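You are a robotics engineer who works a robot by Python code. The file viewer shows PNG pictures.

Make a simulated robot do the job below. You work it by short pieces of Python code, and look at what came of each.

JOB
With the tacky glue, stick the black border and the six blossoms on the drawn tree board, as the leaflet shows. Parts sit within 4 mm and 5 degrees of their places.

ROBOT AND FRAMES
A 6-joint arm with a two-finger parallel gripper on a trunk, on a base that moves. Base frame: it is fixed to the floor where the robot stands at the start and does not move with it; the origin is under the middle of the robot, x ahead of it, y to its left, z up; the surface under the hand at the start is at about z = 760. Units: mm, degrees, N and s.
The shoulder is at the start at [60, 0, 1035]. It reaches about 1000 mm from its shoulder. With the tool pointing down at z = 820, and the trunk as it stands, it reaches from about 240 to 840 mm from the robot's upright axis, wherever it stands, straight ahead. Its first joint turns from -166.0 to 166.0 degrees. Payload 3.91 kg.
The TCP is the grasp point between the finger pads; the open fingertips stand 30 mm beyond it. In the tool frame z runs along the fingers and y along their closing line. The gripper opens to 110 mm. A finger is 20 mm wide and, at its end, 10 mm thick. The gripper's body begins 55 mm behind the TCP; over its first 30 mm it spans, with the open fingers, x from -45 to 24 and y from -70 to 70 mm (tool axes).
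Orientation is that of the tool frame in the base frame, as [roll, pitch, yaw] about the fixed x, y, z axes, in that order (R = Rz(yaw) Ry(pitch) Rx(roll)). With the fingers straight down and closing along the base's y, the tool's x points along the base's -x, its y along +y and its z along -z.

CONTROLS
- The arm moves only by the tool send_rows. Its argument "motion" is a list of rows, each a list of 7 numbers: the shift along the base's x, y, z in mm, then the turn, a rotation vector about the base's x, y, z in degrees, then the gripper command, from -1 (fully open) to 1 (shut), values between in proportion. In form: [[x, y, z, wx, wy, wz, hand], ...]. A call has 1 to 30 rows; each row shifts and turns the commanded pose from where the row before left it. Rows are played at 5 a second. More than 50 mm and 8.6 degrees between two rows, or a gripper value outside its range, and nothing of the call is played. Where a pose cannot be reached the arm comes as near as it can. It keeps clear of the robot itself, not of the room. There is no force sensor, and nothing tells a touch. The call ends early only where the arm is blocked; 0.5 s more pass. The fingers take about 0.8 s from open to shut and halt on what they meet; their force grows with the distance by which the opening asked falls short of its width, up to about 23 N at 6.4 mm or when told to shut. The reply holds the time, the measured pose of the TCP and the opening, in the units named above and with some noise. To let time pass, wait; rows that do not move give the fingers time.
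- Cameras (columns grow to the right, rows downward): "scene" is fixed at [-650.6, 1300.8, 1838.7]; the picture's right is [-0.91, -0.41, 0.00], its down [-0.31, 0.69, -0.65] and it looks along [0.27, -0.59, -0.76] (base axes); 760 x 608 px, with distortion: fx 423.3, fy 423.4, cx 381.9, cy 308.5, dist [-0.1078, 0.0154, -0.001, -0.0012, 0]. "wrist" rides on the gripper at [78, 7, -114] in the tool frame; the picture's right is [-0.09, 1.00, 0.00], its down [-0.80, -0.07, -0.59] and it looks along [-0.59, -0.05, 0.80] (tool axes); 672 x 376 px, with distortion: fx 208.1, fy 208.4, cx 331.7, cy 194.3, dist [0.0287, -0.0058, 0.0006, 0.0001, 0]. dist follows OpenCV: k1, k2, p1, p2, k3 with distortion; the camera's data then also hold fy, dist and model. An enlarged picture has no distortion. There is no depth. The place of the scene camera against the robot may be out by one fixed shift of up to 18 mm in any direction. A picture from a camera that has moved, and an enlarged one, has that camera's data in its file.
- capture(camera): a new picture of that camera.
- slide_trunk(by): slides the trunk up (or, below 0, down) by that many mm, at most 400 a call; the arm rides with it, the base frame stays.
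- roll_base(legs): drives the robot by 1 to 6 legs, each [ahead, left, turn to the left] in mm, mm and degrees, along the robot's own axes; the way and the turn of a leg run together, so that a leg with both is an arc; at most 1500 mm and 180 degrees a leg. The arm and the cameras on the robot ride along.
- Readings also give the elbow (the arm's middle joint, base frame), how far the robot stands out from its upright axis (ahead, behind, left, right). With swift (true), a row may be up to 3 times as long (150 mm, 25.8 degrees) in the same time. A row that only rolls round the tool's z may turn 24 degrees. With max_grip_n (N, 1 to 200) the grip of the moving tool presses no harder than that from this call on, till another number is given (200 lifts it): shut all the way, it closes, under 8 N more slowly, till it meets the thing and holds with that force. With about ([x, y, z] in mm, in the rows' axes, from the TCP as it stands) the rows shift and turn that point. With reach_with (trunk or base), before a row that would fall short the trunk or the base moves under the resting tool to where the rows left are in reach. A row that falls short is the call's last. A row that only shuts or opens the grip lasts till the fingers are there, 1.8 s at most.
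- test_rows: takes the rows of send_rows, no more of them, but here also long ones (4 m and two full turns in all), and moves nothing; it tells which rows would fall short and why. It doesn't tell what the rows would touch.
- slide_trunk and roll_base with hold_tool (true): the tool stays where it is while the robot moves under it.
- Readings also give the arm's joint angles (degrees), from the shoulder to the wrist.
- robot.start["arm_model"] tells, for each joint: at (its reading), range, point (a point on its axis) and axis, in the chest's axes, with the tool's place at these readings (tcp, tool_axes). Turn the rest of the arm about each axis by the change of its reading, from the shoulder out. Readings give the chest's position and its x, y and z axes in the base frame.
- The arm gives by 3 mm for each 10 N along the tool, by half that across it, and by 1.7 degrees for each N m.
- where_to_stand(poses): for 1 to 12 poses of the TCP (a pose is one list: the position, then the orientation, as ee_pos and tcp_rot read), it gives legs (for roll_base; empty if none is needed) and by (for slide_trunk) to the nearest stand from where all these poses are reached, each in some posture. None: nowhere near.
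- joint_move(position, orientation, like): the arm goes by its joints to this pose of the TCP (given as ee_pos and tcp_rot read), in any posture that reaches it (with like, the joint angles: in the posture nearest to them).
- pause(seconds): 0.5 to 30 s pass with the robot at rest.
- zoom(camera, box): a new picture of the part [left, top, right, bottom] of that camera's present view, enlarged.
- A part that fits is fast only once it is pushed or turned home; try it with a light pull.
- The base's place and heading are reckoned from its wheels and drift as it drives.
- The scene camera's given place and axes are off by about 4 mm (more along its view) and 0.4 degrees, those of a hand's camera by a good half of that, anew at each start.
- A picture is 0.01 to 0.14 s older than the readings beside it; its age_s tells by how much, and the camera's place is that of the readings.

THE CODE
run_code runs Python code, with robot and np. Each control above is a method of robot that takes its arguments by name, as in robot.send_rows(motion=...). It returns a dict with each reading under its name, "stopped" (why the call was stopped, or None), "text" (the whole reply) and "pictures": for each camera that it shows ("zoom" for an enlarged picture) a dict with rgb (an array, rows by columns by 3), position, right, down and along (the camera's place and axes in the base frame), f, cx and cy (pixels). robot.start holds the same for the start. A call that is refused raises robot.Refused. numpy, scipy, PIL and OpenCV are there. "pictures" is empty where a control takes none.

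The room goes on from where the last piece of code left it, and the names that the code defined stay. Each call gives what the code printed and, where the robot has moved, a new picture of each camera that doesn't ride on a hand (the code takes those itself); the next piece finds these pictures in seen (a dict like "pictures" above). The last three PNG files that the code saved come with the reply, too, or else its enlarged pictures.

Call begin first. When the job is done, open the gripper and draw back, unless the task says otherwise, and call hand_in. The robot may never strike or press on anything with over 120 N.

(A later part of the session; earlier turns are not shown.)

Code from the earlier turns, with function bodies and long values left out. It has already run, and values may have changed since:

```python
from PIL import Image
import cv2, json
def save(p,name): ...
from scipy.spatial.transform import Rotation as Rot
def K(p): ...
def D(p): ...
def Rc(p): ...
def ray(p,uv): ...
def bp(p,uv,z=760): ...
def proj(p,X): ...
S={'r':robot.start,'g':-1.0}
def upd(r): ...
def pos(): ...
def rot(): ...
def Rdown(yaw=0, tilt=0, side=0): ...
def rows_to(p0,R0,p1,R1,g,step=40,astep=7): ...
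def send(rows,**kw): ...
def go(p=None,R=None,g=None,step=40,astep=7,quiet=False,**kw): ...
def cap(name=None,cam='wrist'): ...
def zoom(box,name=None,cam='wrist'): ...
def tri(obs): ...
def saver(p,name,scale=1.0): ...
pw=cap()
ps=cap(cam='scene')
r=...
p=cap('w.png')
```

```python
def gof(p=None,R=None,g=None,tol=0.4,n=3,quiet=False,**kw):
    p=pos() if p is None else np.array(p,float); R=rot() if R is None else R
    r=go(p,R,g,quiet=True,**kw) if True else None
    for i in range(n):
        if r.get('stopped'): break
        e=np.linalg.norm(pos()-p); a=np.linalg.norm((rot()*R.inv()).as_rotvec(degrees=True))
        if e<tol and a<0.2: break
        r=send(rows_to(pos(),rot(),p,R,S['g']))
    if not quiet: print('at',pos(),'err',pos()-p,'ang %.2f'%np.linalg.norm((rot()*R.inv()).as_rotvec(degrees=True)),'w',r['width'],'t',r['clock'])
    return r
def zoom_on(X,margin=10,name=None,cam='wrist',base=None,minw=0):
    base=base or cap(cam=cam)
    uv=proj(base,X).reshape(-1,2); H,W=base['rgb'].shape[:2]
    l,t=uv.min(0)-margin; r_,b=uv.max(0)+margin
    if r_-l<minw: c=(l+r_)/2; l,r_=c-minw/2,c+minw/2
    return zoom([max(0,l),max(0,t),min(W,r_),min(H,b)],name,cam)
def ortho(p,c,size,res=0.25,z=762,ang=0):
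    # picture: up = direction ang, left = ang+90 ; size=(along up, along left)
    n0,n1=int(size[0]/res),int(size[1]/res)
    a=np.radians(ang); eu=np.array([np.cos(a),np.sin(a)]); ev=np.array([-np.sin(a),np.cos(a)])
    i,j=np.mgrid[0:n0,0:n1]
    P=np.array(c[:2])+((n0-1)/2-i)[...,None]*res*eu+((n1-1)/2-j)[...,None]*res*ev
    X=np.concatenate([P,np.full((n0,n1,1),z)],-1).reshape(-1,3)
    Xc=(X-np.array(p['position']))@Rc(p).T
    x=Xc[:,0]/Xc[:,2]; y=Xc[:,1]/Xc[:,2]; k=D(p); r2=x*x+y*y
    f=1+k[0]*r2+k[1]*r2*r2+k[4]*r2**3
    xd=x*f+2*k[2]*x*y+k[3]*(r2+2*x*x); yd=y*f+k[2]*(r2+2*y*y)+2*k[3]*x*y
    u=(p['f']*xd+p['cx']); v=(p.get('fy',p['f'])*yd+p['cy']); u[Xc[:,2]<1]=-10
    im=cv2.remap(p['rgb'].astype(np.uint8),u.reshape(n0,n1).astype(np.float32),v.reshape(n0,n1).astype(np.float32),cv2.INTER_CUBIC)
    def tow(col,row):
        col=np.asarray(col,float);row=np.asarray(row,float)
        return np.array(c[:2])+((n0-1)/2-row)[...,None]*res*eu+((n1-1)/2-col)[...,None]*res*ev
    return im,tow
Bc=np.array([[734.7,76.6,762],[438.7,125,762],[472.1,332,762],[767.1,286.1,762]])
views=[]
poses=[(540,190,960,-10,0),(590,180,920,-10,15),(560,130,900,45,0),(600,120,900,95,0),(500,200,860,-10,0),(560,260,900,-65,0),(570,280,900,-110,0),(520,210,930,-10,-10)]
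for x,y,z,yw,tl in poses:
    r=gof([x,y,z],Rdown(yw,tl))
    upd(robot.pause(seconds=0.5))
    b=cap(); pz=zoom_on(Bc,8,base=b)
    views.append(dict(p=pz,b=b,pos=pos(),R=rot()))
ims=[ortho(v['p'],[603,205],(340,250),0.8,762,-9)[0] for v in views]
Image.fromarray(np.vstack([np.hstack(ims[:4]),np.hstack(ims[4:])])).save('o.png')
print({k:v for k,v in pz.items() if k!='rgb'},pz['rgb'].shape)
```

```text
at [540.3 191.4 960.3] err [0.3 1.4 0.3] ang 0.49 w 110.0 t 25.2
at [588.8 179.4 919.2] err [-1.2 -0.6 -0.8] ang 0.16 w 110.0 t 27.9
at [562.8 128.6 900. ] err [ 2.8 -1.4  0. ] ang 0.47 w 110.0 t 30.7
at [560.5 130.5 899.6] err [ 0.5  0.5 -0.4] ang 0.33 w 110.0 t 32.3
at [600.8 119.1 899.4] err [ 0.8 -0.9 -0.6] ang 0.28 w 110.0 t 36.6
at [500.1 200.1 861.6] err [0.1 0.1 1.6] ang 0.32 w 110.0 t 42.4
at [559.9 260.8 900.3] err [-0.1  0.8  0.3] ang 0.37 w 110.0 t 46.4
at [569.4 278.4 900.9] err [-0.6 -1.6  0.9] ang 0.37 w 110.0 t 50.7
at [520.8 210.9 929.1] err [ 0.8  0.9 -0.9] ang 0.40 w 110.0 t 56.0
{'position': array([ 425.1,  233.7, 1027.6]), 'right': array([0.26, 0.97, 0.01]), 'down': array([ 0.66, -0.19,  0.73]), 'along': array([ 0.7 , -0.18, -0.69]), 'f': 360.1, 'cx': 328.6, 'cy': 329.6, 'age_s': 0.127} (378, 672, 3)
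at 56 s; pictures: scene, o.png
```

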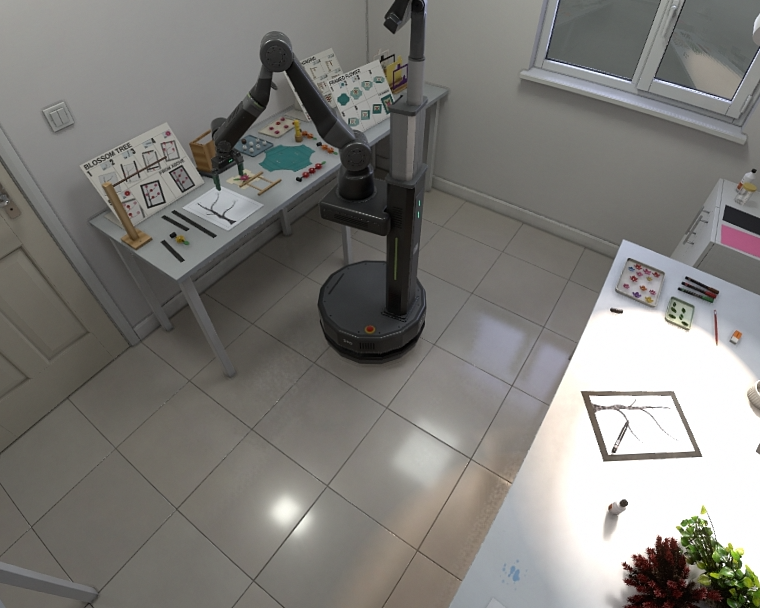

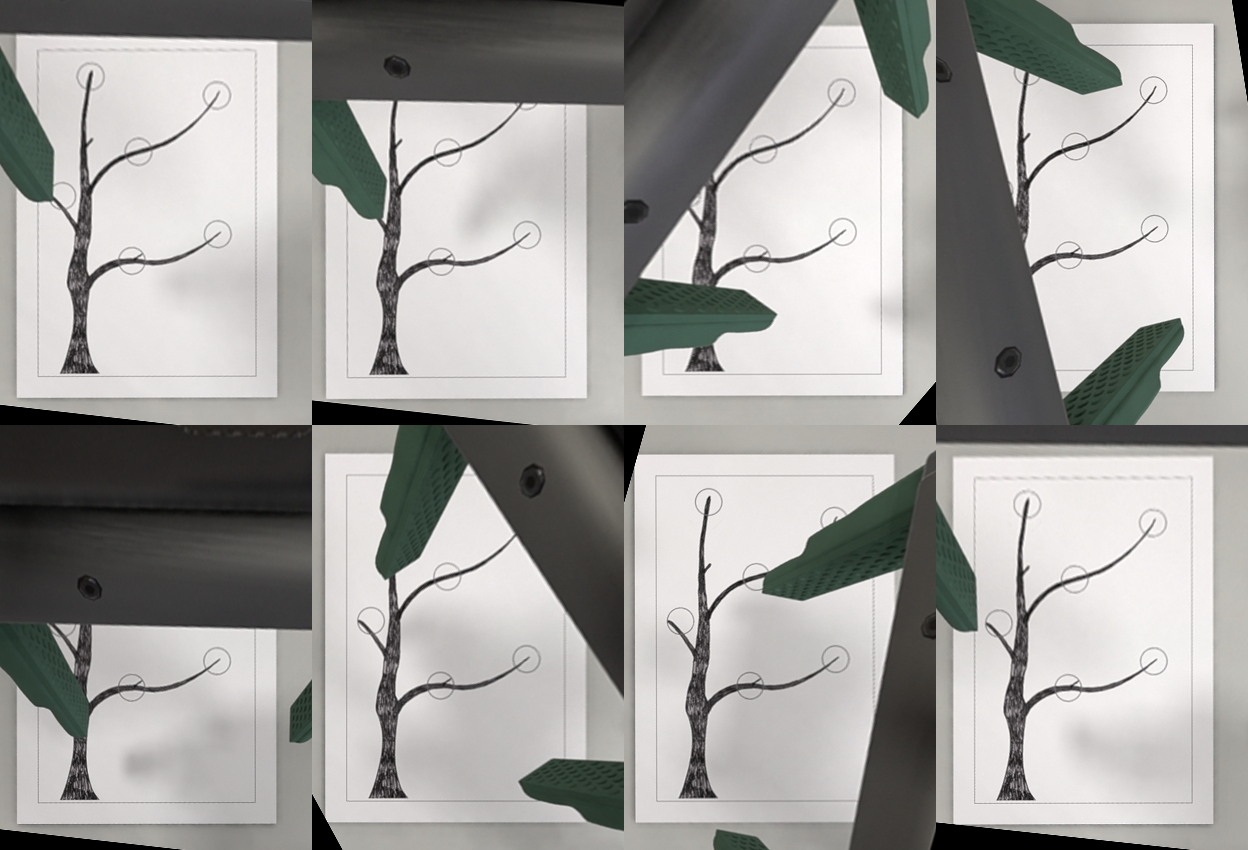

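```python
from scipy.optimize import least_squares
res=0.25
O=[ortho(v['p'],[603,205],(340,250),res,762,-9) for v in views]
G=[cv2.cvtColor(o[0],cv2.COLOR_RGB2GRAY).astype(np.float32) for o in O]
# features in view 7 at 0.8 mm/px
f8=np.array([[1027,503],[1153,523],[1074,579],[999,623],[1068,687],[1154,661],[974,478],[1192,478],[1192,802],[974,802],[953,457],[1213,457],[1213,824],[953,824],[1015,790],[1016,708]],float)-[936,425]
fr=((f8+0.5)*0.8/res-0.5).round().astype(int)
obs=[]
for k,(c,r_) in enumerate(fr):
    h=52 if k<6 or k>13 else 32
    T=G[7][r_-h:r_+h+1,c-h:c+h+1]
    row=[]
    for vi in range(len(views)):
        m=44
        r0,c0=max(0,r_-h-m),max(0,c-h-m)
        Sx=G[vi][r0:r_+h+m+1,c0:c+h+m+1]
        M=cv2.matchTemplate(cv2.GaussianBlur(Sx,(0,0),1.5),cv2.GaussianBlur(T,(0,0),1.5),cv2.TM_CCOEFF_NORMED)
        _,mx,_,(x,y)=cv2.minMaxLoc(M)
        ok=mx>0.85 and 0<x<M.shape[1]-1 and 0<y<M.shape[0]-1
        row.append('%.2f'%mx+('*' if ok else ' '))
        if ok:
            dx=0.5*(M[y,x-1]-M[y,x+1])/(M[y,x-1]-2*M[y,x]+M[y,x+1]); dy=0.5*(M[y-1,x]-M[y+1,x])/(M[y-1,x]-2*M[y,x]+M[y+1,x])
            W=O[vi][1](c0+x+dx+h,r0+y+dy+h)
            obs.append((vi,k,proj(views[vi]['p'],[W[0],W[1],762]),W))
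    print(k,row)
def corr(p,c):
    # c: shift (3) in camera axes, rotvec (3, deg) in camera axes
    q=dict(p); R=Rc(p); U,_,Vt=np.linalg.svd(R); R=U@Vt
    q['position']=np.array(p['position'])+R.T@c[:3]
    R2=(R.T@Rot.from_rotvec(c[3:6],degrees=True).as_matrix()).T
    q['right'],q['down'],q['along']=R2
    return q
nf=len(fr)
X0=np.array([O[7][1](c,r_) for c,r_ in fr])
def resid(x):
    c=x[:6]; z=x[6]; P=x[7:].reshape(-1,2)
    ps=[corr(v['p'],c) for v in views]
    out=[(bp(ps[vi],uv,z)[:2]-P[k]) for vi,k,uv,W in obs]
    return np.r_[np.ravel(out),c[:3]/10,c[3:]/1]
s=least_squares(resid,np.r_[np.zeros(6),762,X0.ravel()],loss='soft_l1',f_scale=0.5)
print(s.x[:7]); e=resid(s.x)[:-6].reshape(-1,2); print('rms',e.std())
for vi in range(len(views)):
    m=[i for i,o in enumerate(obs) if o[0]==vi]; print(vi,len(m),e[m].mean(0),e[m].std(0))
P=s.x[7:].reshape(-1,2);print(P)
print([np.linalg.norm(P[10+i]-P[10+(i+1)%4]) for i in range(4)])
```

```text
0 ['0.99*', '0.24 ', '0.16 ', '0.68 ', '0.26 ', '0.45 ', '0.98*', '1.00*']
1 ['0.99*', '0.12 ', '0.98*', '0.95*', '-0.03 ', '0.21 ', '0.23 ', '1.00*']
2 ['1.00*', '0.99*', '0.99*', '0.98*', '0.27 ', '0.99*', '0.80 ', '1.00*']
3 ['0.63 ', '0.21 ', '0.17 ', '0.35 ', '0.27 ', '0.99*', '0.98*', '1.00*']
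4 ['1.00*', '1.00*', '1.00*', '0.99*', '1.00*', '0.99*', '0.99*', '1.00*']
5 ['0.97*', '0.97*', '0.99*', '0.98*', '0.99*', '0.97*', '0.98*', '1.00*']
6 ['0.90*', '0.47 ', '-0.02 ', '0.20 ', '0.06 ', '0.91*', '0.87*', '1.00*']
7 ['0.76 ', '0.22 ', '0.32 ', '0.81 ', '0.37 ', '0.26 ', '0.88*', '1.00*']
8 ['0.98*', '0.91*', '0.93*', '0.92*', '0.94*', '0.36 ', '0.21 ', '1.00*']
9 ['0.98*', '0.97*', '0.93*', '0.19 ', '0.97*', '0.99*', '0.98*', '1.00*']
10 ['0.82 ', '0.48 ', '0.80 ', '0.56 ', '0.59 ', '0.98*', '0.80 ', '1.00*']
11 ['0.76 ', '0.47 ', '0.09 ', '0.93*', '0.51 ', '0.69 ', '0.98*', '1.00*']
12 ['0.99*', '0.98*', '0.97*', '0.96*', '0.99*', '0.51 ', '0.49 ', '1.00*']
13 ['0.98*', '0.99*', '0.94 ', '0.03 ', '0.98 ', '0.94 ', '0.95*', '1.00*']
14 ['1.00*', '1.00*', '0.96*', '0.58 ', '1.00*', '1.00*', '0.99*', '1.00*']
15 ['1.00*', '1.00*', '0.66 ', '0.58 ', '0.61 ', '1.00*', '0.99*', '1.00*']
[  0.82   0.62   2.46   0.     0.17   0.07 759.48]
rms 1.6323342400176333
0 12 [0.58 0.08] [0.52 0.63]
1 9 [-0.27  1.83] [0.59 0.81]
2 8 [0.11 0.52] [0.11 0.25]
3 7 [ 0.29 -0.33] [0.22 0.19]
4 6 [-0.25  0.08] [0.19 0.14]
5 9 [ 1.06 -0.44] [0.21 0.09]
6 11 [-0.21 -1.4 ] [0.66 5.07]
7 16 [-0.75 -0.18] [1.26 0.25]
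[[721.36 241.1 ]
 [689.99 143.22]
 [655.59 213.02]
 [629.44 278.06]
 [570.02 231.34]
 [580.02 159.84]
 [748.58 279.83]
 [719.99 107.04]
 [463.06 147.62]
 [490.31 320.58]
 [768.1  293.5 ]
 [734.02  87.64]
 [442.98 133.58]
 [471.29 343.59]
 [494.84 286.48]
 [559.85 275.42]]
[np.float64(208.66806392985555), np.float64(294.6403704428119), np.float64(211.90456920813403), np.float64(301.0001509198983)]
at 56 s; pictures: none, as the robot has not moved
```

```python
obs=[o for o in obs if o[1] not in (10,11,12,13)]
s=least_squares(resid,s.x,loss='soft_l1',f_scale=1.0)
print(s.x[:7]); e=resid(s.x)[:-6].reshape(-1,2); print('rms',e.std())
for vi in range(len(views)):
    m=[i for i,o in enumerate(obs) if o[0]==vi]; print(vi,len(m),e[m].mean(0),e[m].std(0))
CAL=s.x[:6].copy(); zb=s.x[6]
P=s.x[7:].reshape(-1,2)
print([np.linalg.norm(P[6+i]-P[6+(i+1)%4]) for i in range(4)])
im,tow=ortho(corr(views[7]['p'],CAL),[603,215],(330,250),0.3,zb,-9); Image.fromarray(im).save('o.png')
# small-motion behaviour
r=go([540,190,930],Rdown(-10,0))
for d in [[1,0,0],[1,0,0],[1,0,0],[-1,0,0],[-1,0,0],[-1,0,0],[0,1,0],[0,1,0],[0,1,0],[0,-1,0],[0,-1,0],[0,-1,0],[0,0,-1],[0,0,-1],[0,0,1],[0,0,1],[0,0,0],[0,0,0]]:
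    r=send([d+[0,0,0,-1]]); print(d,r['ee_pos'],r['tcp_rot'],r['clock'])
```

```text
[  0.87   1.64   2.42   0.13   0.17  -0.01 760.2 ]
rms 0.6782618757787948
0 10 [ 0.6  -0.19] [0.16 0.11]
1 7 [-0.36  1.98] [0.09 0.08]
2 7 [0.13 0.42] [0.12 0.14]
3 5 [ 0.3  -0.46] [0.18 0.13]
4 5 [-0.27  0.01] [0.22 0.16]
5 8 [ 1.05 -0.51] [0.22 0.1 ]
6 9 [-0.45  0.24] [0.25 0.24]
7 12 [-0.62 -0.31] [0.28 0.13]
[np.float64(174.64711995119058), np.float64(259.37967728179353), np.float64(174.95125499157805), np.float64(260.78753672209336)]
at [539.2 188.8 932.1] err [-0.8 -1.2  2.1] ang 0.54 w 110.0 t 57.3
[1, 0, 0] [540.1, 190.1, 931.1] [179.5, 0.2, 170.2] 57.8
[1, 0, 0] [541.6, 188.3, 930.5] [179.5, 0.2, 170.2] 58.3
[1, 0, 0] [541.5, 188.4, 930.6] [179.5, 0.2, 170.2] 58.6
[-1, 0, 0] [541.5, 188.4, 930.6] [179.5, 0.2, 170.2] 58.9
[-1, 0, 0] [541.2, 189.2, 930.9] [179.5, 0.2, 170.2] 59.5
[-1, 0, 0] [539.6, 189.9, 930.6] [179.5, 0.2, 170.2] 60.0
[0, 1, 0] [539.3, 189.1, 931.3] [179.5, 0.2, 170.2] 60.5
[0, 1, 0] [538.6, 192.0, 930.1] [179.6, 0.4, 170.3] 61.1
[0, 1, 0] [538.7, 191.9, 930.2] [179.5, 0.2, 170.2] 61.4
[0, -1, 0] [539.7, 191.7, 929.6] [179.5, 0.2, 170.2] 61.9
[0, -1, 0] [539.7, 191.8, 929.6] [179.5, 0.2, 170.2] 62.2
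[0, -1, 0] [539.7, 188.1, 931.5] [179.5, 0.2, 170.2] 62.7
[0, 0, -1] [540.1, 188.5, 929.3] [179.5, 0.2, 170.2] 63.1
[0, 0, -1] [539.9, 188.9, 927.8] [179.5, 0.2, 170.2] 63.5
[0, 0, 1] [539.9, 188.9, 927.8] [179.5, 0.2, 170.2] 63.8
[0, 0, 1] [539.1, 190.5, 929.9] [179.5, 0.2, 170.2] 64.4
[0, 0, 0] [539.1, 190.5, 929.9] [179.5, 0.2, 170.2] 64.7
[0, 0, 0] [539.1, 190.5, 929.9] [179.5, 0.2, 170.2] 65.0
at 65 s; pictures: scene, o.png
```

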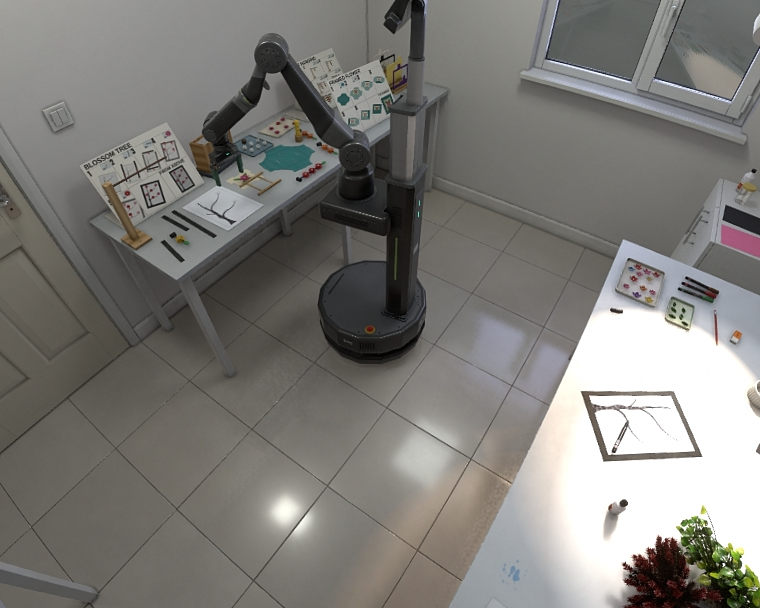

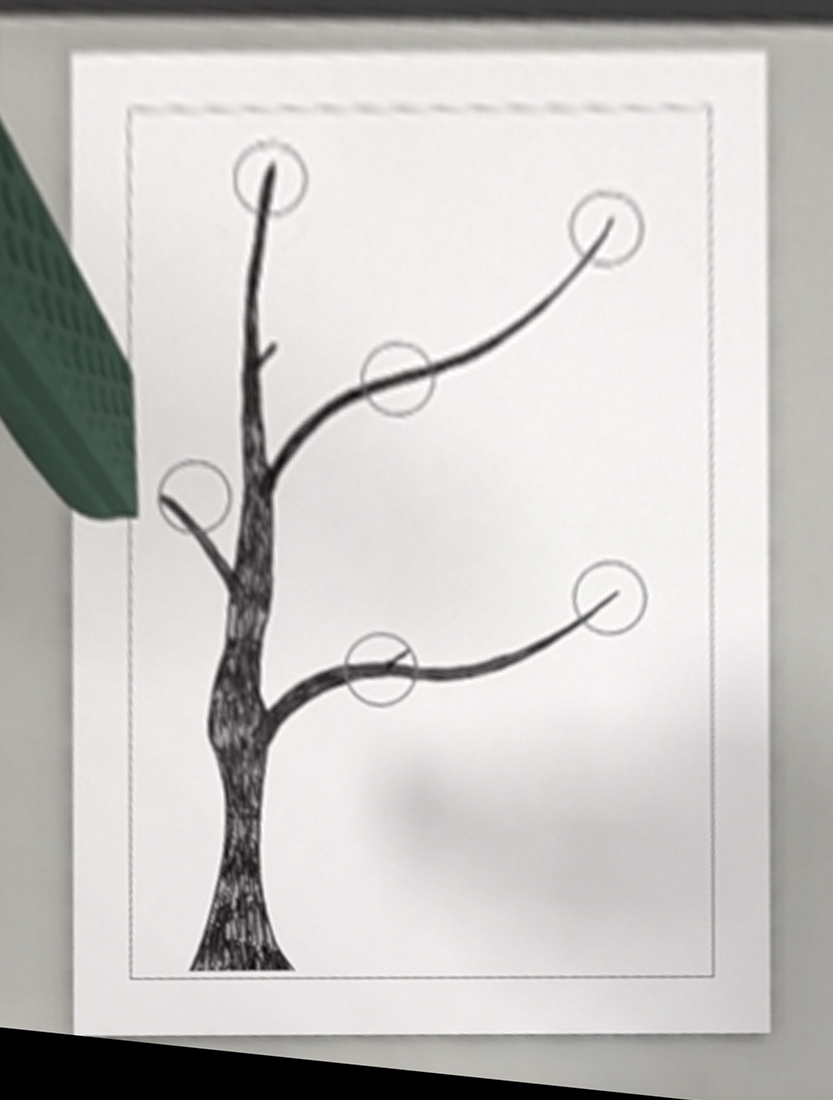

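```python
S['cp']=np.array([539.6,189.8,930.4]); S['cR']=rot()
def resync(): S['cp']=pos(); S['cR']=rot()
def play(rows,learn=0.0,**kw):
    r=None
    for i in range(0,len(rows),30):
        ch=[list(map(float,x)) for x in rows[i:i+30]]
        r=upd(robot.send_rows(motion=ch,**kw))
        for x in ch:
            S['cp']=S['cp']+np.array(x[:3]); S['cR']=Rot.from_rotvec(x[3:6],degrees=True)*S['cR']
        S['g']=ch[-1][6]
        if r.get('stopped'):
            print(r['text']); resync(); return r
    if learn:
        S['cp']=S['cp']+learn*(pos()-S['cp'])
        S['cR']=Rot.from_rotvec(learn*(rot()*S['cR'].inv()).as_rotvec())*S['cR']
    return r
def path(wps,g=None):
    # wps: list of (p,R,step)
    g=S['g'] if g is None else g
    p0,R0=S['cp'],S['cR']; rows=[]
    for w in wps:
        p=p0 if w[0] is None else np.array(w[0],float); R=R0 if len(w)<2 or w[1] is None else w[1]; st=w[2] if len(w)>2 else 40
        rows+=rows_to(p0,R0,p,R,g,st,7); p0,R0=p,R
    return rows
def rep(tag=''):
    r=S['r']; print(tag,'at',pos(),'dev',pos()-S['cp'],'rot dev',(rot()*S['cR'].inv()).as_rotvec(degrees=True),'w',r['width'],'t',r['clock'])
def mv(p=None,R=None,step=40,g=None,learn=0.15,quiet=False,**kw):
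    r=play(path([(p,R,step)],g),learn,**kw)
    if not quiet: rep()
    return r
def cw(name=None): return corr(cap(name),CAL)
def zw(box,name=None): return corr(zoom(box,name),CAL)
def zon(X,margin=10,name=None,minw=0): return corr(zoom_on(X,margin,name,minw=minw),CAL)
mv([480,100,1130],Rdown(-10,0))
mv([430,-78,1150],Rdown(-10,0))
r=upd(robot.roll_base(legs=[[0,0,-10.7],[0,-800,0]])); resync(); print(r['text'])
p=cw('w.png')
```

```text
at [ 478.    99.6 1131.7] dev [-1.7  -0.34  1.44] rot dev [-0.22  0.21 -0.17] w 110.0 t 66.8
 at [ 432.7  -79.  1148.9] dev [ 2.3  -0.85 -0.94] rot dev [-0.22  0.21 -0.17] w 110.0 t 68.9
clock: 73.8
ee_pos: [260.1, -941.9, 1148.6]
tcp_rot: [-179.8, -0.1, 159.3]
width: 110.0
joint angles: [2.1, 10.5, 0.0, 89.7, -0.2, 79.8, 8.1]
elbow: [-63.3, -801.1, 1466.0]
trunk travel left (down, up): [-450.0, 90.0]
robot x, y, heading: [-150.1, -786.1, -10.6]
stands out: [480.0, 280.0, 280.0, 280.0]
chest position: [-149.3, -783.3, 1034.9]
chest axes: [[0.983, -0.1837, -0.0004], [0.1837, 0.983, 0.0006], [0.0003, -0.0007, 1.0]]
at 74 s; pictures: scene, w.png
```

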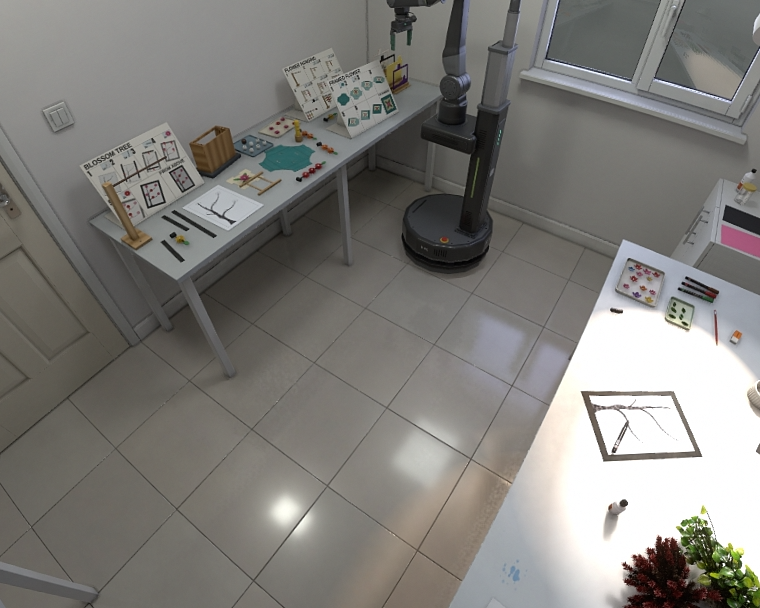

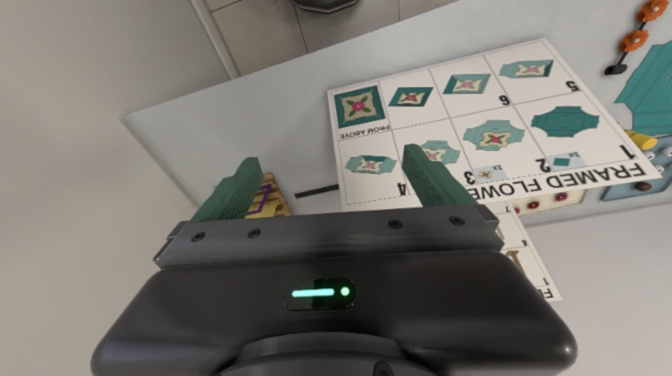

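```python
pA=p
mv([470,-1020,1130],Rdown(-10,0))
pB=cw('w.png')
mv([480,-900,1130],Rdown(-100,0))
pC=cw('w2.png')
```

```text
at [  471.9 -1016.7  1128.5] dev [ 1.61  2.8  -1.28] rot dev [-0.15  0.11 -0.08] w 110.0 t 75.5
 at [ 479.9 -899.7 1129.7] dev [-0.09  0.26 -0.25] rot dev [0. 0. 0.] w 110.0 t 79.3
at 79 s; pictures: scene, w.png, w2.png
```

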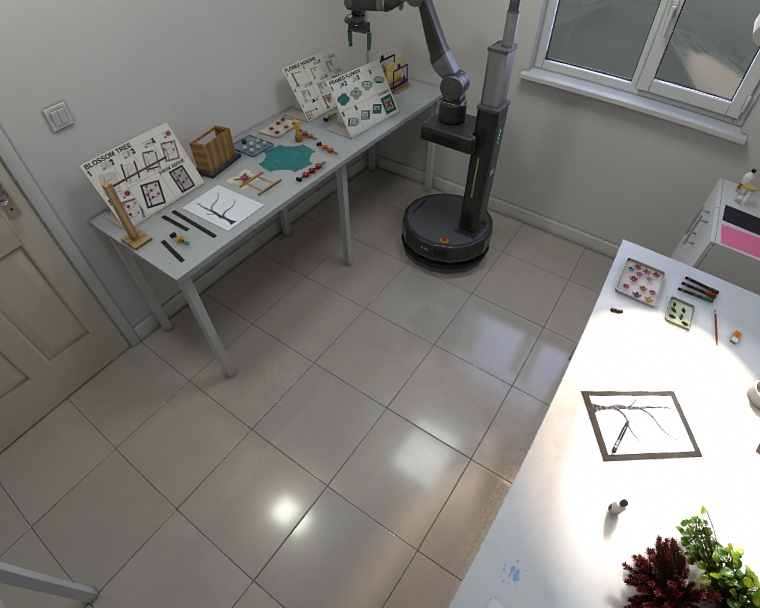

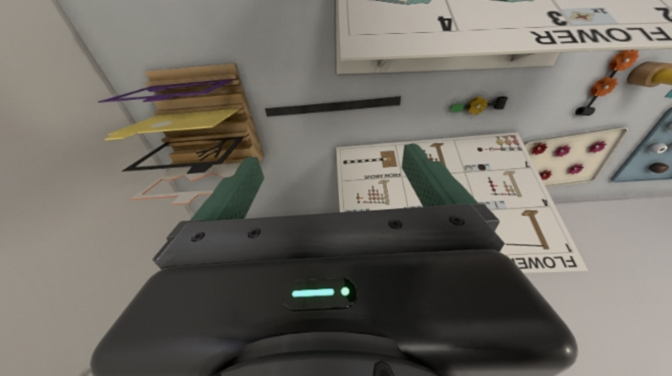

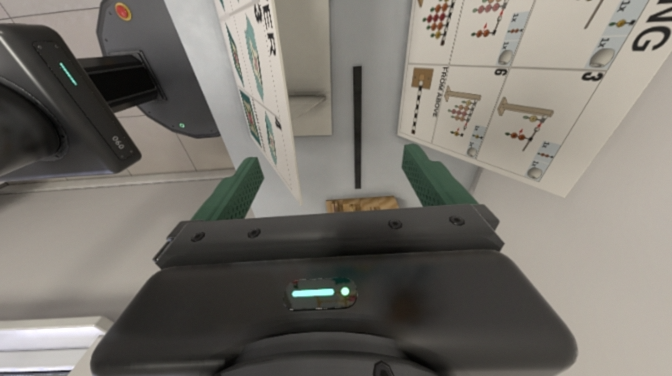

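```python
a=np.radians(10.3); EU=np.array([np.cos(a),-np.sin(a),0]); EV=np.array([np.sin(a),np.cos(a),0])
def uv_(X): X=np.array(X,float); return np.stack([X@EU,X@EV,X[...,2]],-1)
def xy_(u,v,z): return u*EU+v*EV+np.array([0,0,z])
print('strip B',uv_(bp(pB,[[266,112],[401,101]],760)))
print('strip C',uv_(bp(pC,[[358,188],[357,66]],760)))
X,e=tri([(pB,[341,58]),(pC,[300,199])]);print('FF top right',uv_(X),e)
X,e=tri([(pB,[341,58]),(pA,[343,211])]);print('FF top right',uv_(X),e)
print('FF top left',uv_(bp(pA,[[661,178]],1027)))
print('FF foot',uv_(bp(pB,[[337,74],[556,66]],760)),uv_(bp(pA,[[328,90],[545,38]],762)))
print('FH bottom',uv_(bp(pB,[[336,146],[519,133]],762)))
print('FH top',uv_(bp(pC,[[565,197]],1027)))
print('rack',uv_(bp(pB,[[236,64],[263,157],[147,70]],770)))
ps=zoom([370,30,430,110],'z1.png',cam='scene')
print(uv_(bp(pB,[[99,101],[105,139]],960)))
print(uv_(np.r_[S['r']['robot x, y, heading'][:2],0]))
print('table edge',uv_(bp(pA,[[121,117],[400,22]],760)), 'wall/floor',uv_(bp(pA,[[240,76],[207,5]],0)))
print(S['r']['text'])
```

```text
strip B [[  687.22 -1065.07   760.  ]
 [  688.58  -769.44   760.  ]]
strip C [[  688.82 -1064.36   760.  ]
 [  687.75  -770.94   760.  ]]
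FF top right [ 583.99 -900.91 1010.32] [2.03 2.03]
FF top right [ 586.92 -902.16  988.62] [1.21 1.21]
FF top left [ 604.75 -492.63 1027.  ]
FF foot [[ 626.99 -903.26  760.  ]
 [ 651.78 -479.71  760.  ]] [[ 434.52 -890.86  762.  ]
 [ 460.68 -473.35  762.  ]]
FH bottom [[ 778.03 -915.66  762.  ]
 [ 782.34 -491.93  762.  ]]
FH top [ 924.12 -911.07 1027.  ]
rack [[  594.7  -1094.89   770.  ]
 [  789.1  -1098.12   770.  ]
 [  592.43 -1268.35   770.  ]]
[[  611.72 -1202.36   960.  ]
 [  658.58 -1230.21   960.  ]]
[  -7.08 -799.96    0.  ]
table edge [[  366.48 -1369.57   760.  ]
 [  362.4   -732.38   760.  ]] wall/floor [[  374.63 -1369.15     0.  ]
 [   92.82 -1366.71     0.  ]]
clock: 79.3
ee_pos: [479.9, -899.7, 1129.7]
tcp_rot: [-180.0, 0.0, 80.0]
width: 110.0
joint angles: [-6.6, 37.0, 0.0, 56.6, -0.1, 86.3, 96.0]
elbow: [129.6, -812.2, 1408.3]
joints allow a turn about the tool's z of: [70.0, -260.0]
trunk travel left (down, up): [-450.0, 90.0]
robot x, y, heading: [-150.0, -785.8, -10.6]
stands out: [711.0, 280.0, 280.0, 280.0]
chest position: [-148.3, -783.9, 1033.9]
chest axes: [[0.983, -0.1837, -0.0015], [0.1837, 0.983, -0.0001], [0.0015, -0.0001, 1.0]]
at 79 s; pictures: z1.png
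```

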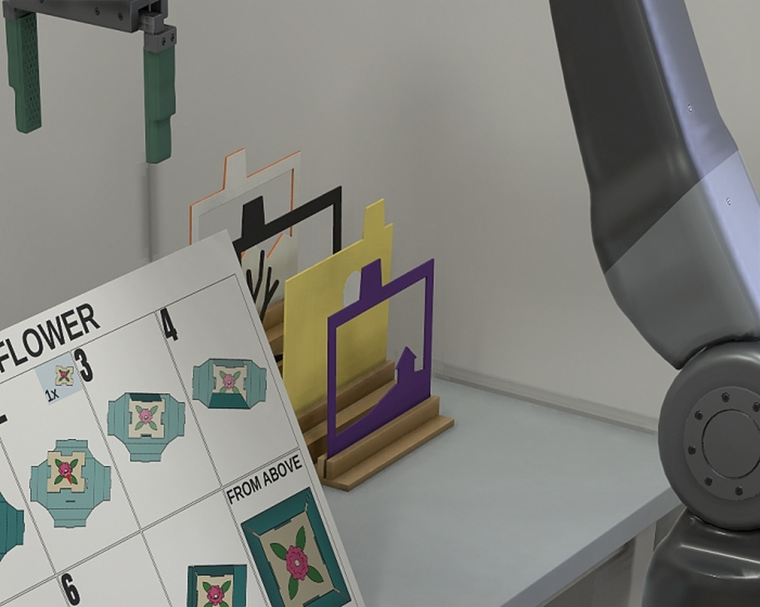

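```python
def gw(w): return 1-w/55.
r=upd(robot.slide_trunk(by=80)); resync()
r=upd(robot.roll_base(legs=[[60,-200,0]])); resync(); print(r['text'])
mv(xy_(688,-985,1100),Rdown(-100.3,0))
play([[0,0,0,0,0,0,1.0]]); upd(robot.pause(seconds=0.5))
p=cw('w.png'); pz=zw([280,100,400,200],'z1.png'); print(S['r']['width'])
def tool2w(X): return pos()+rot().apply(np.array(X,float))
print(proj(pz,tool2w([[10,0,30],[-10,0,30],[10,10,30],[10,-10,30]])))
```

```text
clock: 82.8
ee_pos: [505.3, -1106.1, 1210.6]
tcp_rot: [-180.0, 0.0, 80.3]
width: 110.0
joint angles: [-6.6, 37.0, 0.0, 56.4, -0.1, 86.5, 95.9]
elbow: [151.8, -1015.6, 1488.4]
trunk travel left (down, up): [-529.0, 11.0]
robot x, y, heading: [-125.3, -994.8, -10.1]
stands out: [711.0, 280.0, 280.0, 280.0]
chest position: [-123.4, -992.0, 1114.4]
chest axes: [[0.9835, -0.1809, -0.0015], [0.1809, 0.9835, 0.0], [0.0015, -0.0003, 1.0]]
 at [  500.3 -1094.5  1100.6] dev [-0.42 -2.    0.51] rot dev [-0.14  0.2  -0.  ] w 110.0 t 83.8
0.0
[[297.5  189.83]
 [306.44 278.08]
 [348.7  185.55]
 [246.64 194.08]]
at 86 s; pictures: scene, w.png, z1.png
```

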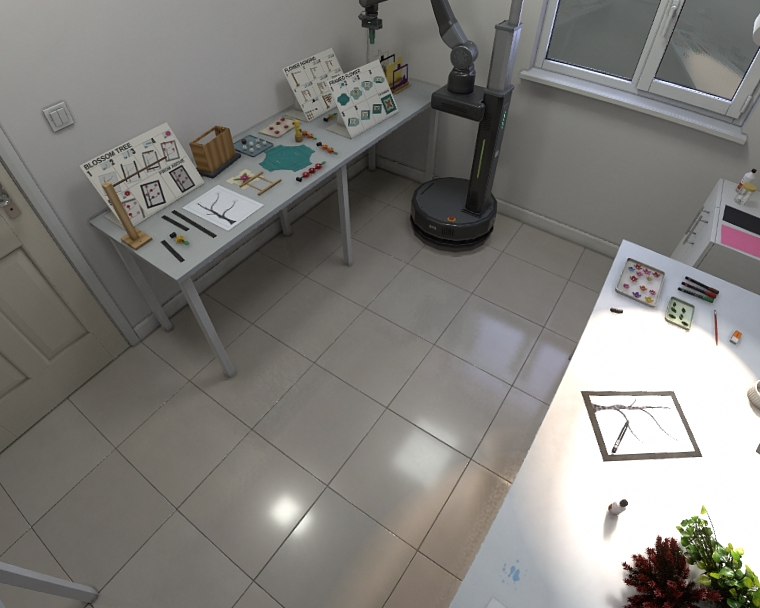

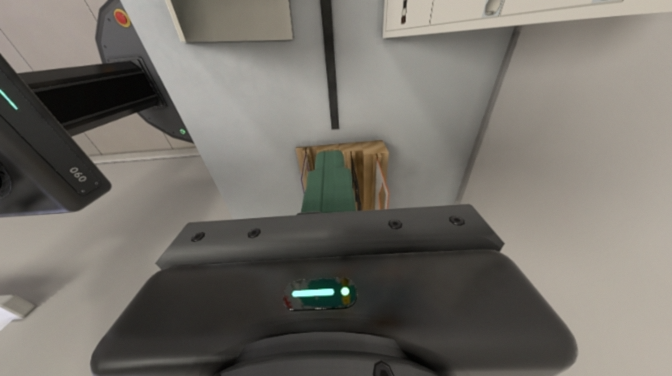

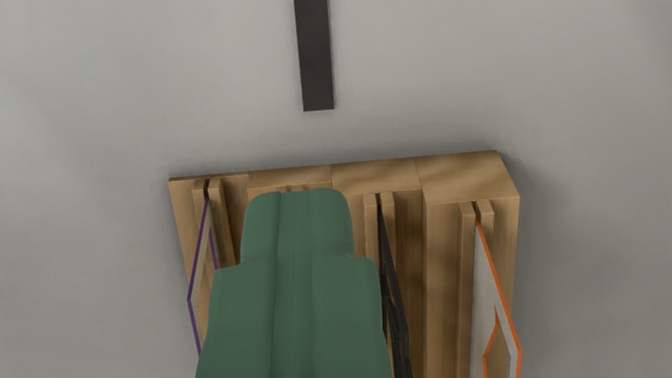

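```python
def find_strip(p,c,ang,L=320,W=60,z=760.,thr=None,name=None,res=0.25):
    # returns centre line of the dark strip near c along direction ang
    im,tow=ortho(p,c,(L,W),res,z,ang)
    g=im.astype(float).max(2); valid=im.astype(int).sum(2)>0
    valid=cv2.erode(valid.astype(np.uint8),np.ones((7,7)))>0
    green=(im[...,1].astype(int)-im[...,0]>10)
    thr=thr or 0.5*(np.percentile(g[valid],10)+np.percentile(g[valid],80))
    m=((g<thr)&valid&~green).astype(np.uint8); m=cv2.morphologyEx(m,cv2.MORPH_OPEN,np.ones((5,5)))
    n,lab,st,ce=cv2.connectedComponentsWithStats(m); k=1+np.argmax(st[1:,4]); m=lab==k
    rows=np.where(m.any(1))[0]; w=m[rows].sum(1); wm=np.median(w); ok=np.abs(w-wm)<0.1*wm
    cc=np.array([np.where(m[i])[0].mean() for i in rows])
    f=np.polyfit(rows[ok],cc[ok],1)
    rr=rows[w>0.5*wm]; r0,r1=rr.min()-0.5,rr.max()+0.5
    A=tow(np.polyval(f,r0),r0); B=tow(np.polyval(f,r1),r1)
    if name: Image.fromarray(im).save(name)
    d=A-B; return dict(A=A,B=B,ang=np.degrees(np.arctan2(d[1],d[0])),w=wm*res,L=np.linalg.norm(d),c=(A+B)/2)
pz=zw([230,0,440,140],'z1.png')
st=find_strip(pz,xy_(688,-980,0),79.7,L=210,W=70); print(st, uv_(np.r_[st['A'],0]),uv_(np.r_[st['B'],0]))
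d=(st['A']-st['B'])/st['L']; gp=st['B']+d*85; yaw=st['ang']-180; print(gp,uv_(np.r_[gp,0]),yaw)
mv([*gp,1060],Rdown(yaw),g=gw(44))
mv([*gp,930],Rdown(yaw),step=25)
print(S['r']['text'])
cw('w.png'); zoom([340,10,460,110],'z2.png',cam='scene');
```

```text
{'A': array([ 521.76, -984.15]), 'B': array([  487.08, -1175.79]), 'ang': np.float64(79.74110378542012), 'w': np.float64(18.5), 'L': np.float64(194.75005011479277), 'c': array([  504.42, -1079.97])} [ 689.32 -875.      0.  ] [  689.46 -1069.75     0.  ]
[  502.22 -1092.15] [ 689.4  -984.75    0.  ] -100.25889621457988
 at [  501.9 -1093.3  1061.7] dev [-0.27 -0.98  1.44] rot dev [0.03 0.17 0.05] w 44.3 t 86.4
 at [  503.7 -1092.8   929.2] dev [ 1.26 -0.55 -0.68] rot dev [0.03 0.17 0.05] w 44.3 t 88.0
clock: 88.0
ee_pos: [503.7, -1092.8, 929.2]
tcp_rot: [-179.8, 0.0, 79.8]
width: 44.3
joint angles: [-7.8, 55.0, 0.0, 74.1, 0.0, 51.1, 97.7]
elbow: [257.7, -1016.3, 1403.4]
joints allow a turn about the tool's z of: [70.0, -270.0]
trunk travel left (down, up): [-529.0, 11.0]
robot x, y, heading: [-125.3, -994.9, -10.1]
stands out: [693.0, 280.0, 280.0, 280.0]
chest position: [-123.2, -991.9, 1114.4]
chest axes: [[0.9835, -0.1808, -0.0016], [0.1808, 0.9835, -0.0002], [0.0016, -0.0001, 1.0]]
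at 88 s; pictures: scene, z1.png, w.png, z2.png
```

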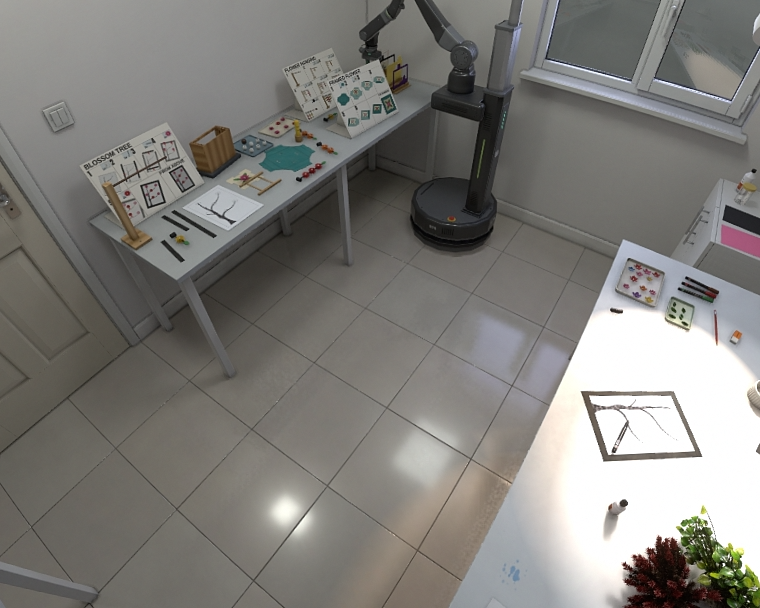

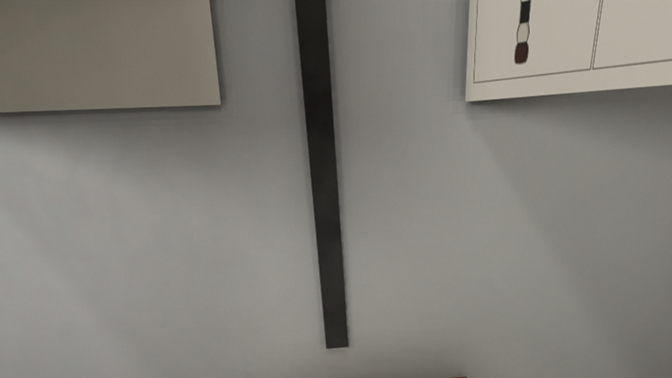

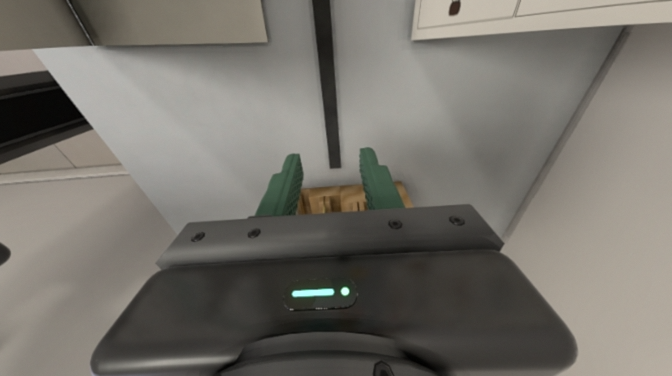

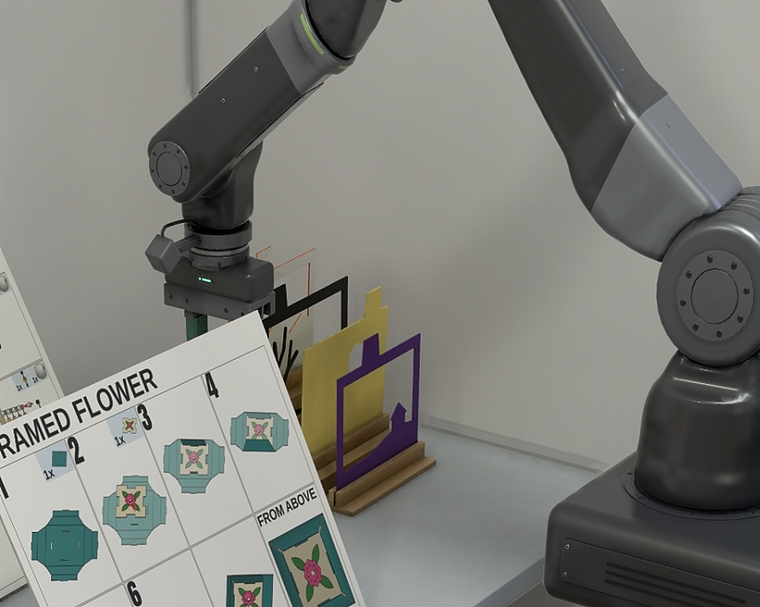

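```python
gp=st['B']+d*70
mv([*gp,860],Rdown(yaw),step=20)
zoom([340,10,460,110],'z2.png',cam='scene')
mv([*gp,820],Rdown(yaw),step=15)
pz=zw([230,0,440,160],'z1.png')
st2=find_strip(pz,[*(gp+d*10),0],79.7,L=90,W=34); print(st2, uv_(np.r_[st2['A'],0]),uv_(np.r_[st2['B'],0]))
zoom([340,10,460,110],'z3.png',cam='scene');
```

```text
at [  499.3 -1107.3   859.1] dev [-0.21 -0.33 -0.76] rot dev [0.03 0.17 0.05] w 44.3 t 89.3
 at [  499.1 -1107.3   819. ] dev [-0.38 -0.33 -0.85] rot dev [0.03 0.17 0.05] w 44.3 t 90.3
{'A': array([  515.99, -1054.  ]), 'B': array([  503.66, -1123.15]), 'ang': np.float64(79.88799360345625), 'w': np.float64(18.25), 'L': np.float64(70.2503781456958), 'c': array([  509.82, -1088.57])} [ 696.13 -944.75    0.  ] [  696.36 -1015.       0.  ]
at 91 s; pictures: scene, z2.png, z1.png, z3.png
```

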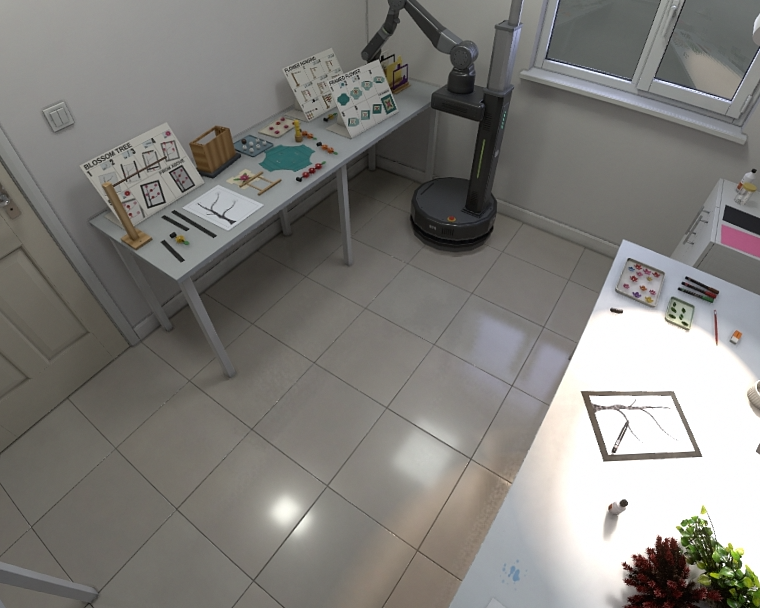

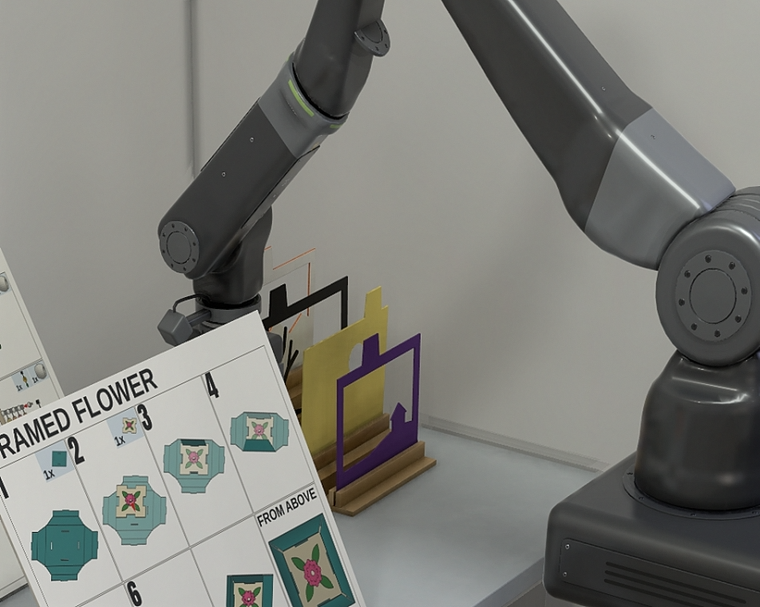

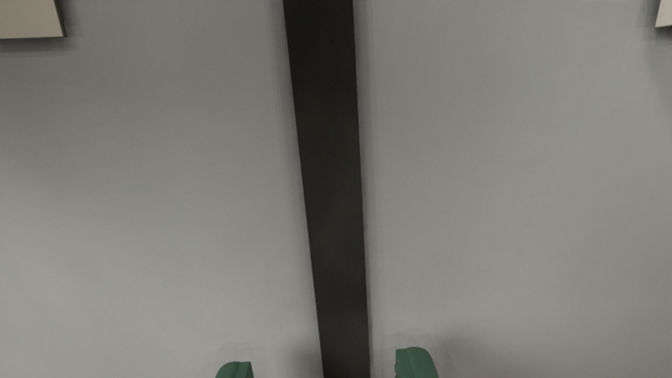

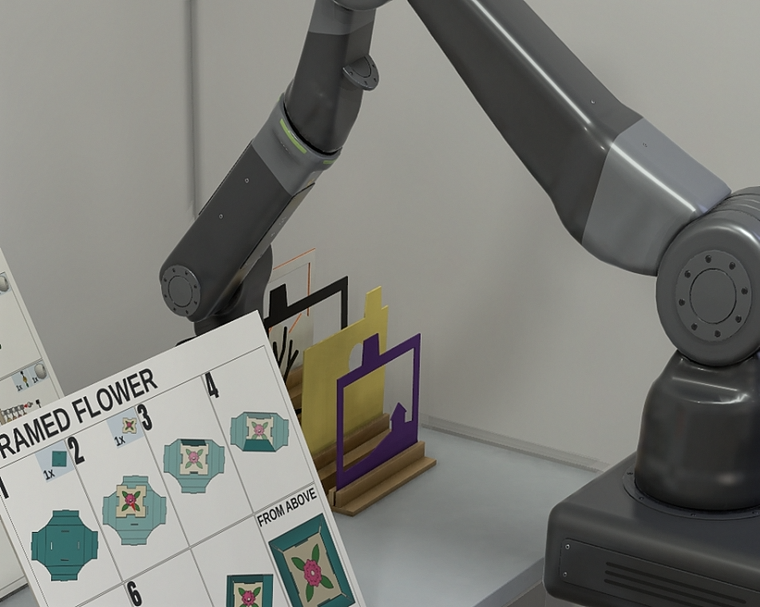

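```python
upd(robot.pause(seconds=0.5))
pz=zw([230,0,440,160],'z1.png')
st2=find_strip(pz,[*(gp+d*10),0],79.7,L=90,W=50); print(st2, uv_(np.r_[st2['A'],0]),uv_(np.r_[st2['B'],0]))
print(uv_(bp(pz,[[65,37],[657,27]],760)))
print(S['r']['text'])
p=cw('w.png')
print(uv_(pos()), uv_(p['position']))
```

```text
{'A': array([  504.3 , -1051.87]), 'B': array([  518.67, -1074.05]), 'ang': np.float64(122.93251864461739), 'w': np.float64(34.25), 'L': np.float64(26.42125814281069), 'c': array([  511.49, -1062.96])} [ 684.25 -944.75    0.  ] [ 702.35 -964.      0.  ]
[[ 628.44 -909.56  760.  ]
 [ 783.93 -920.7   760.  ]]
clock: 91.2
ee_pos: [499.2, -1107.3, 819.2]
tcp_rot: [-179.8, 0.0, 79.8]
width: 44.3
joint angles: [-6.4, 66.4, 0.0, 73.0, 0.0, 40.7, 96.2]
elbow: [306.1, -1028.9, 1331.5]
trunk travel left (down, up): [-529.0, 11.0]
robot x, y, heading: [-125.3, -994.9, -10.1]
stands out: [692.0, 280.0, 280.0, 280.0]
chest position: [-122.9, -992.0, 1114.4]
chest axes: [[0.9835, -0.1808, -0.0018], [0.1808, 0.9835, -0.0002], [0.0018, -0.0002, 1.0]]
[  689.14 -1000.2    819.2 ] [ 697.23 -926.66  933.23]
at 91 s; pictures: scene, z1.png, w.png
```

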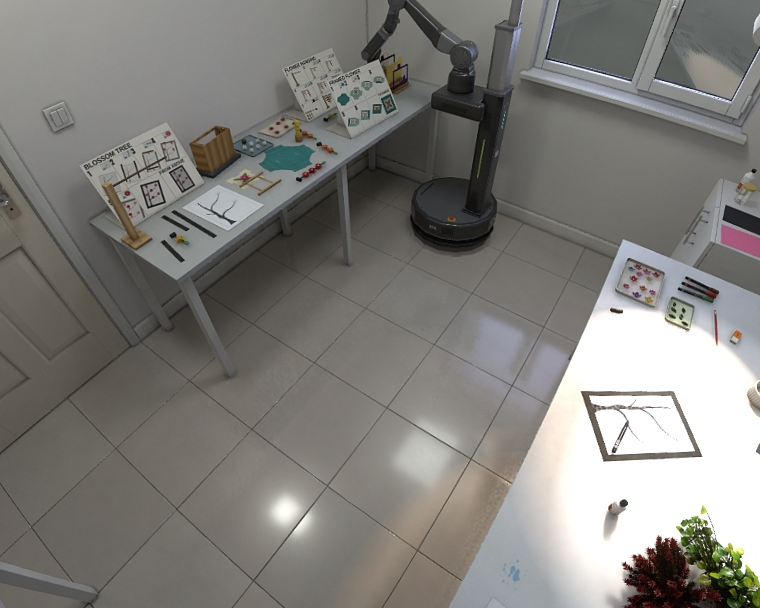

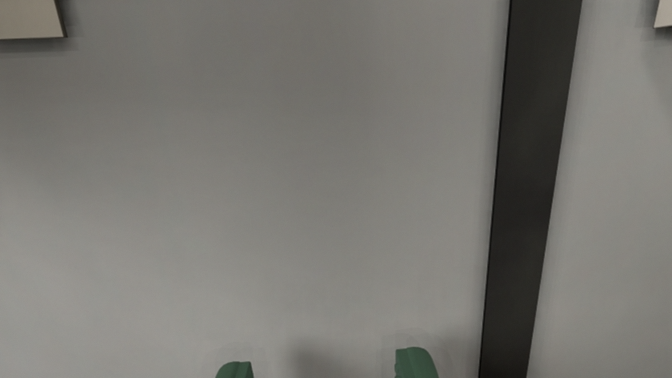

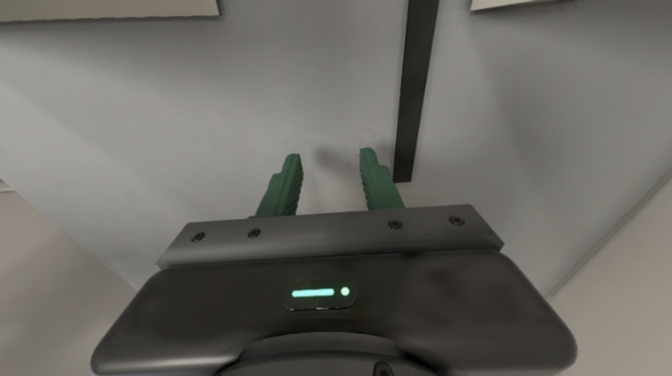

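```python
for i in range(3):
    upd(robot.pause(seconds=1.0))
    pz=zw([300,0,560,200],'z1.png')
    st2=find_strip(pz,xy_(750,-1010,0),79.7,L=140,W=50); print(S['r']['clock'],st2['ang'],st2['w'], uv_(np.r_[st2['A'],0]),uv_(np.r_[st2['B'],0]))
mv([*gp,900],Rdown(yaw),step=20)
p=cw('w.png')
```

```text
92.2 80.51302339771092 18.5 [ 754.35 -940.      0.  ] [  755.85 -1045.75     0.  ]
93.2 80.49067859208533 18.5 [ 754.36 -940.      0.  ] [  755.82 -1045.75     0.  ]
94.2 80.49712325410634 18.5 [ 754.38 -940.      0.  ] [  755.86 -1045.75     0.  ]
 at [  498.2 -1107.4   900.5] dev [-1.14 -0.42  0.42] rot dev [0.03 0.17 0.05] w 44.3 t 95.8
at 96 s; pictures: scene, z1.png, w.png
```

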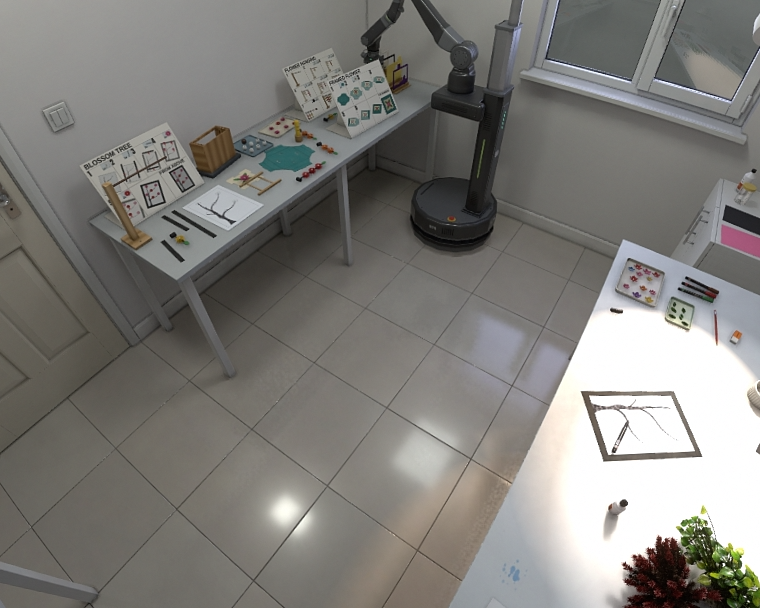

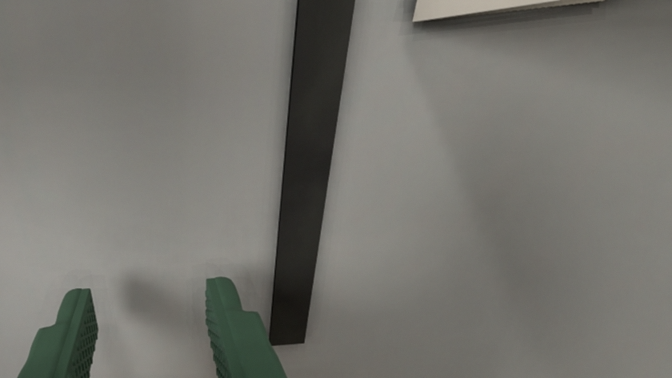

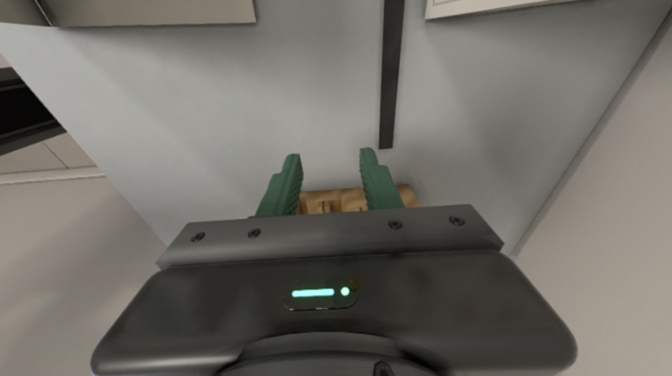

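```python
d=(st2['A']-st2['B'])/st2['L']; gp=st2['B']+d*62; yaw=st2['ang']-180
mv([*gp,900],Rdown(yaw),step=30)
mv([*gp,810],Rdown(yaw),step=20)
upd(robot.pause(seconds=0.5))
pz=zw([230,0,440,200],'z1.png')
st3=find_strip(pz,[*(gp+d*40),0],st2['ang'],L=60,W=40); print(st3['ang'],st3['w'], uv_(np.r_[st3['A'],0]),uv_(np.r_[st3['B'],0]),uv_(pos()))
```

```text
at [  568.  -1104.    899.5] dev [ 0.91 -0.94 -0.43] rot dev [-0.1  -0.07 -0.17] w 44.3 t 96.9
 at [  566.7 -1101.8   809.7] dev [-0.19  0.93 -0.25] rot dev [-0.11 -0.15 -0.17] w 44.3 t 98.4
80.84688040327943 18.5 [ 754.74 -913.75    0.  ] [ 755.94 -973.74    0.  ] [ 754.49 -982.83  809.7 ]
at 99 s; pictures: scene, z1.png
```

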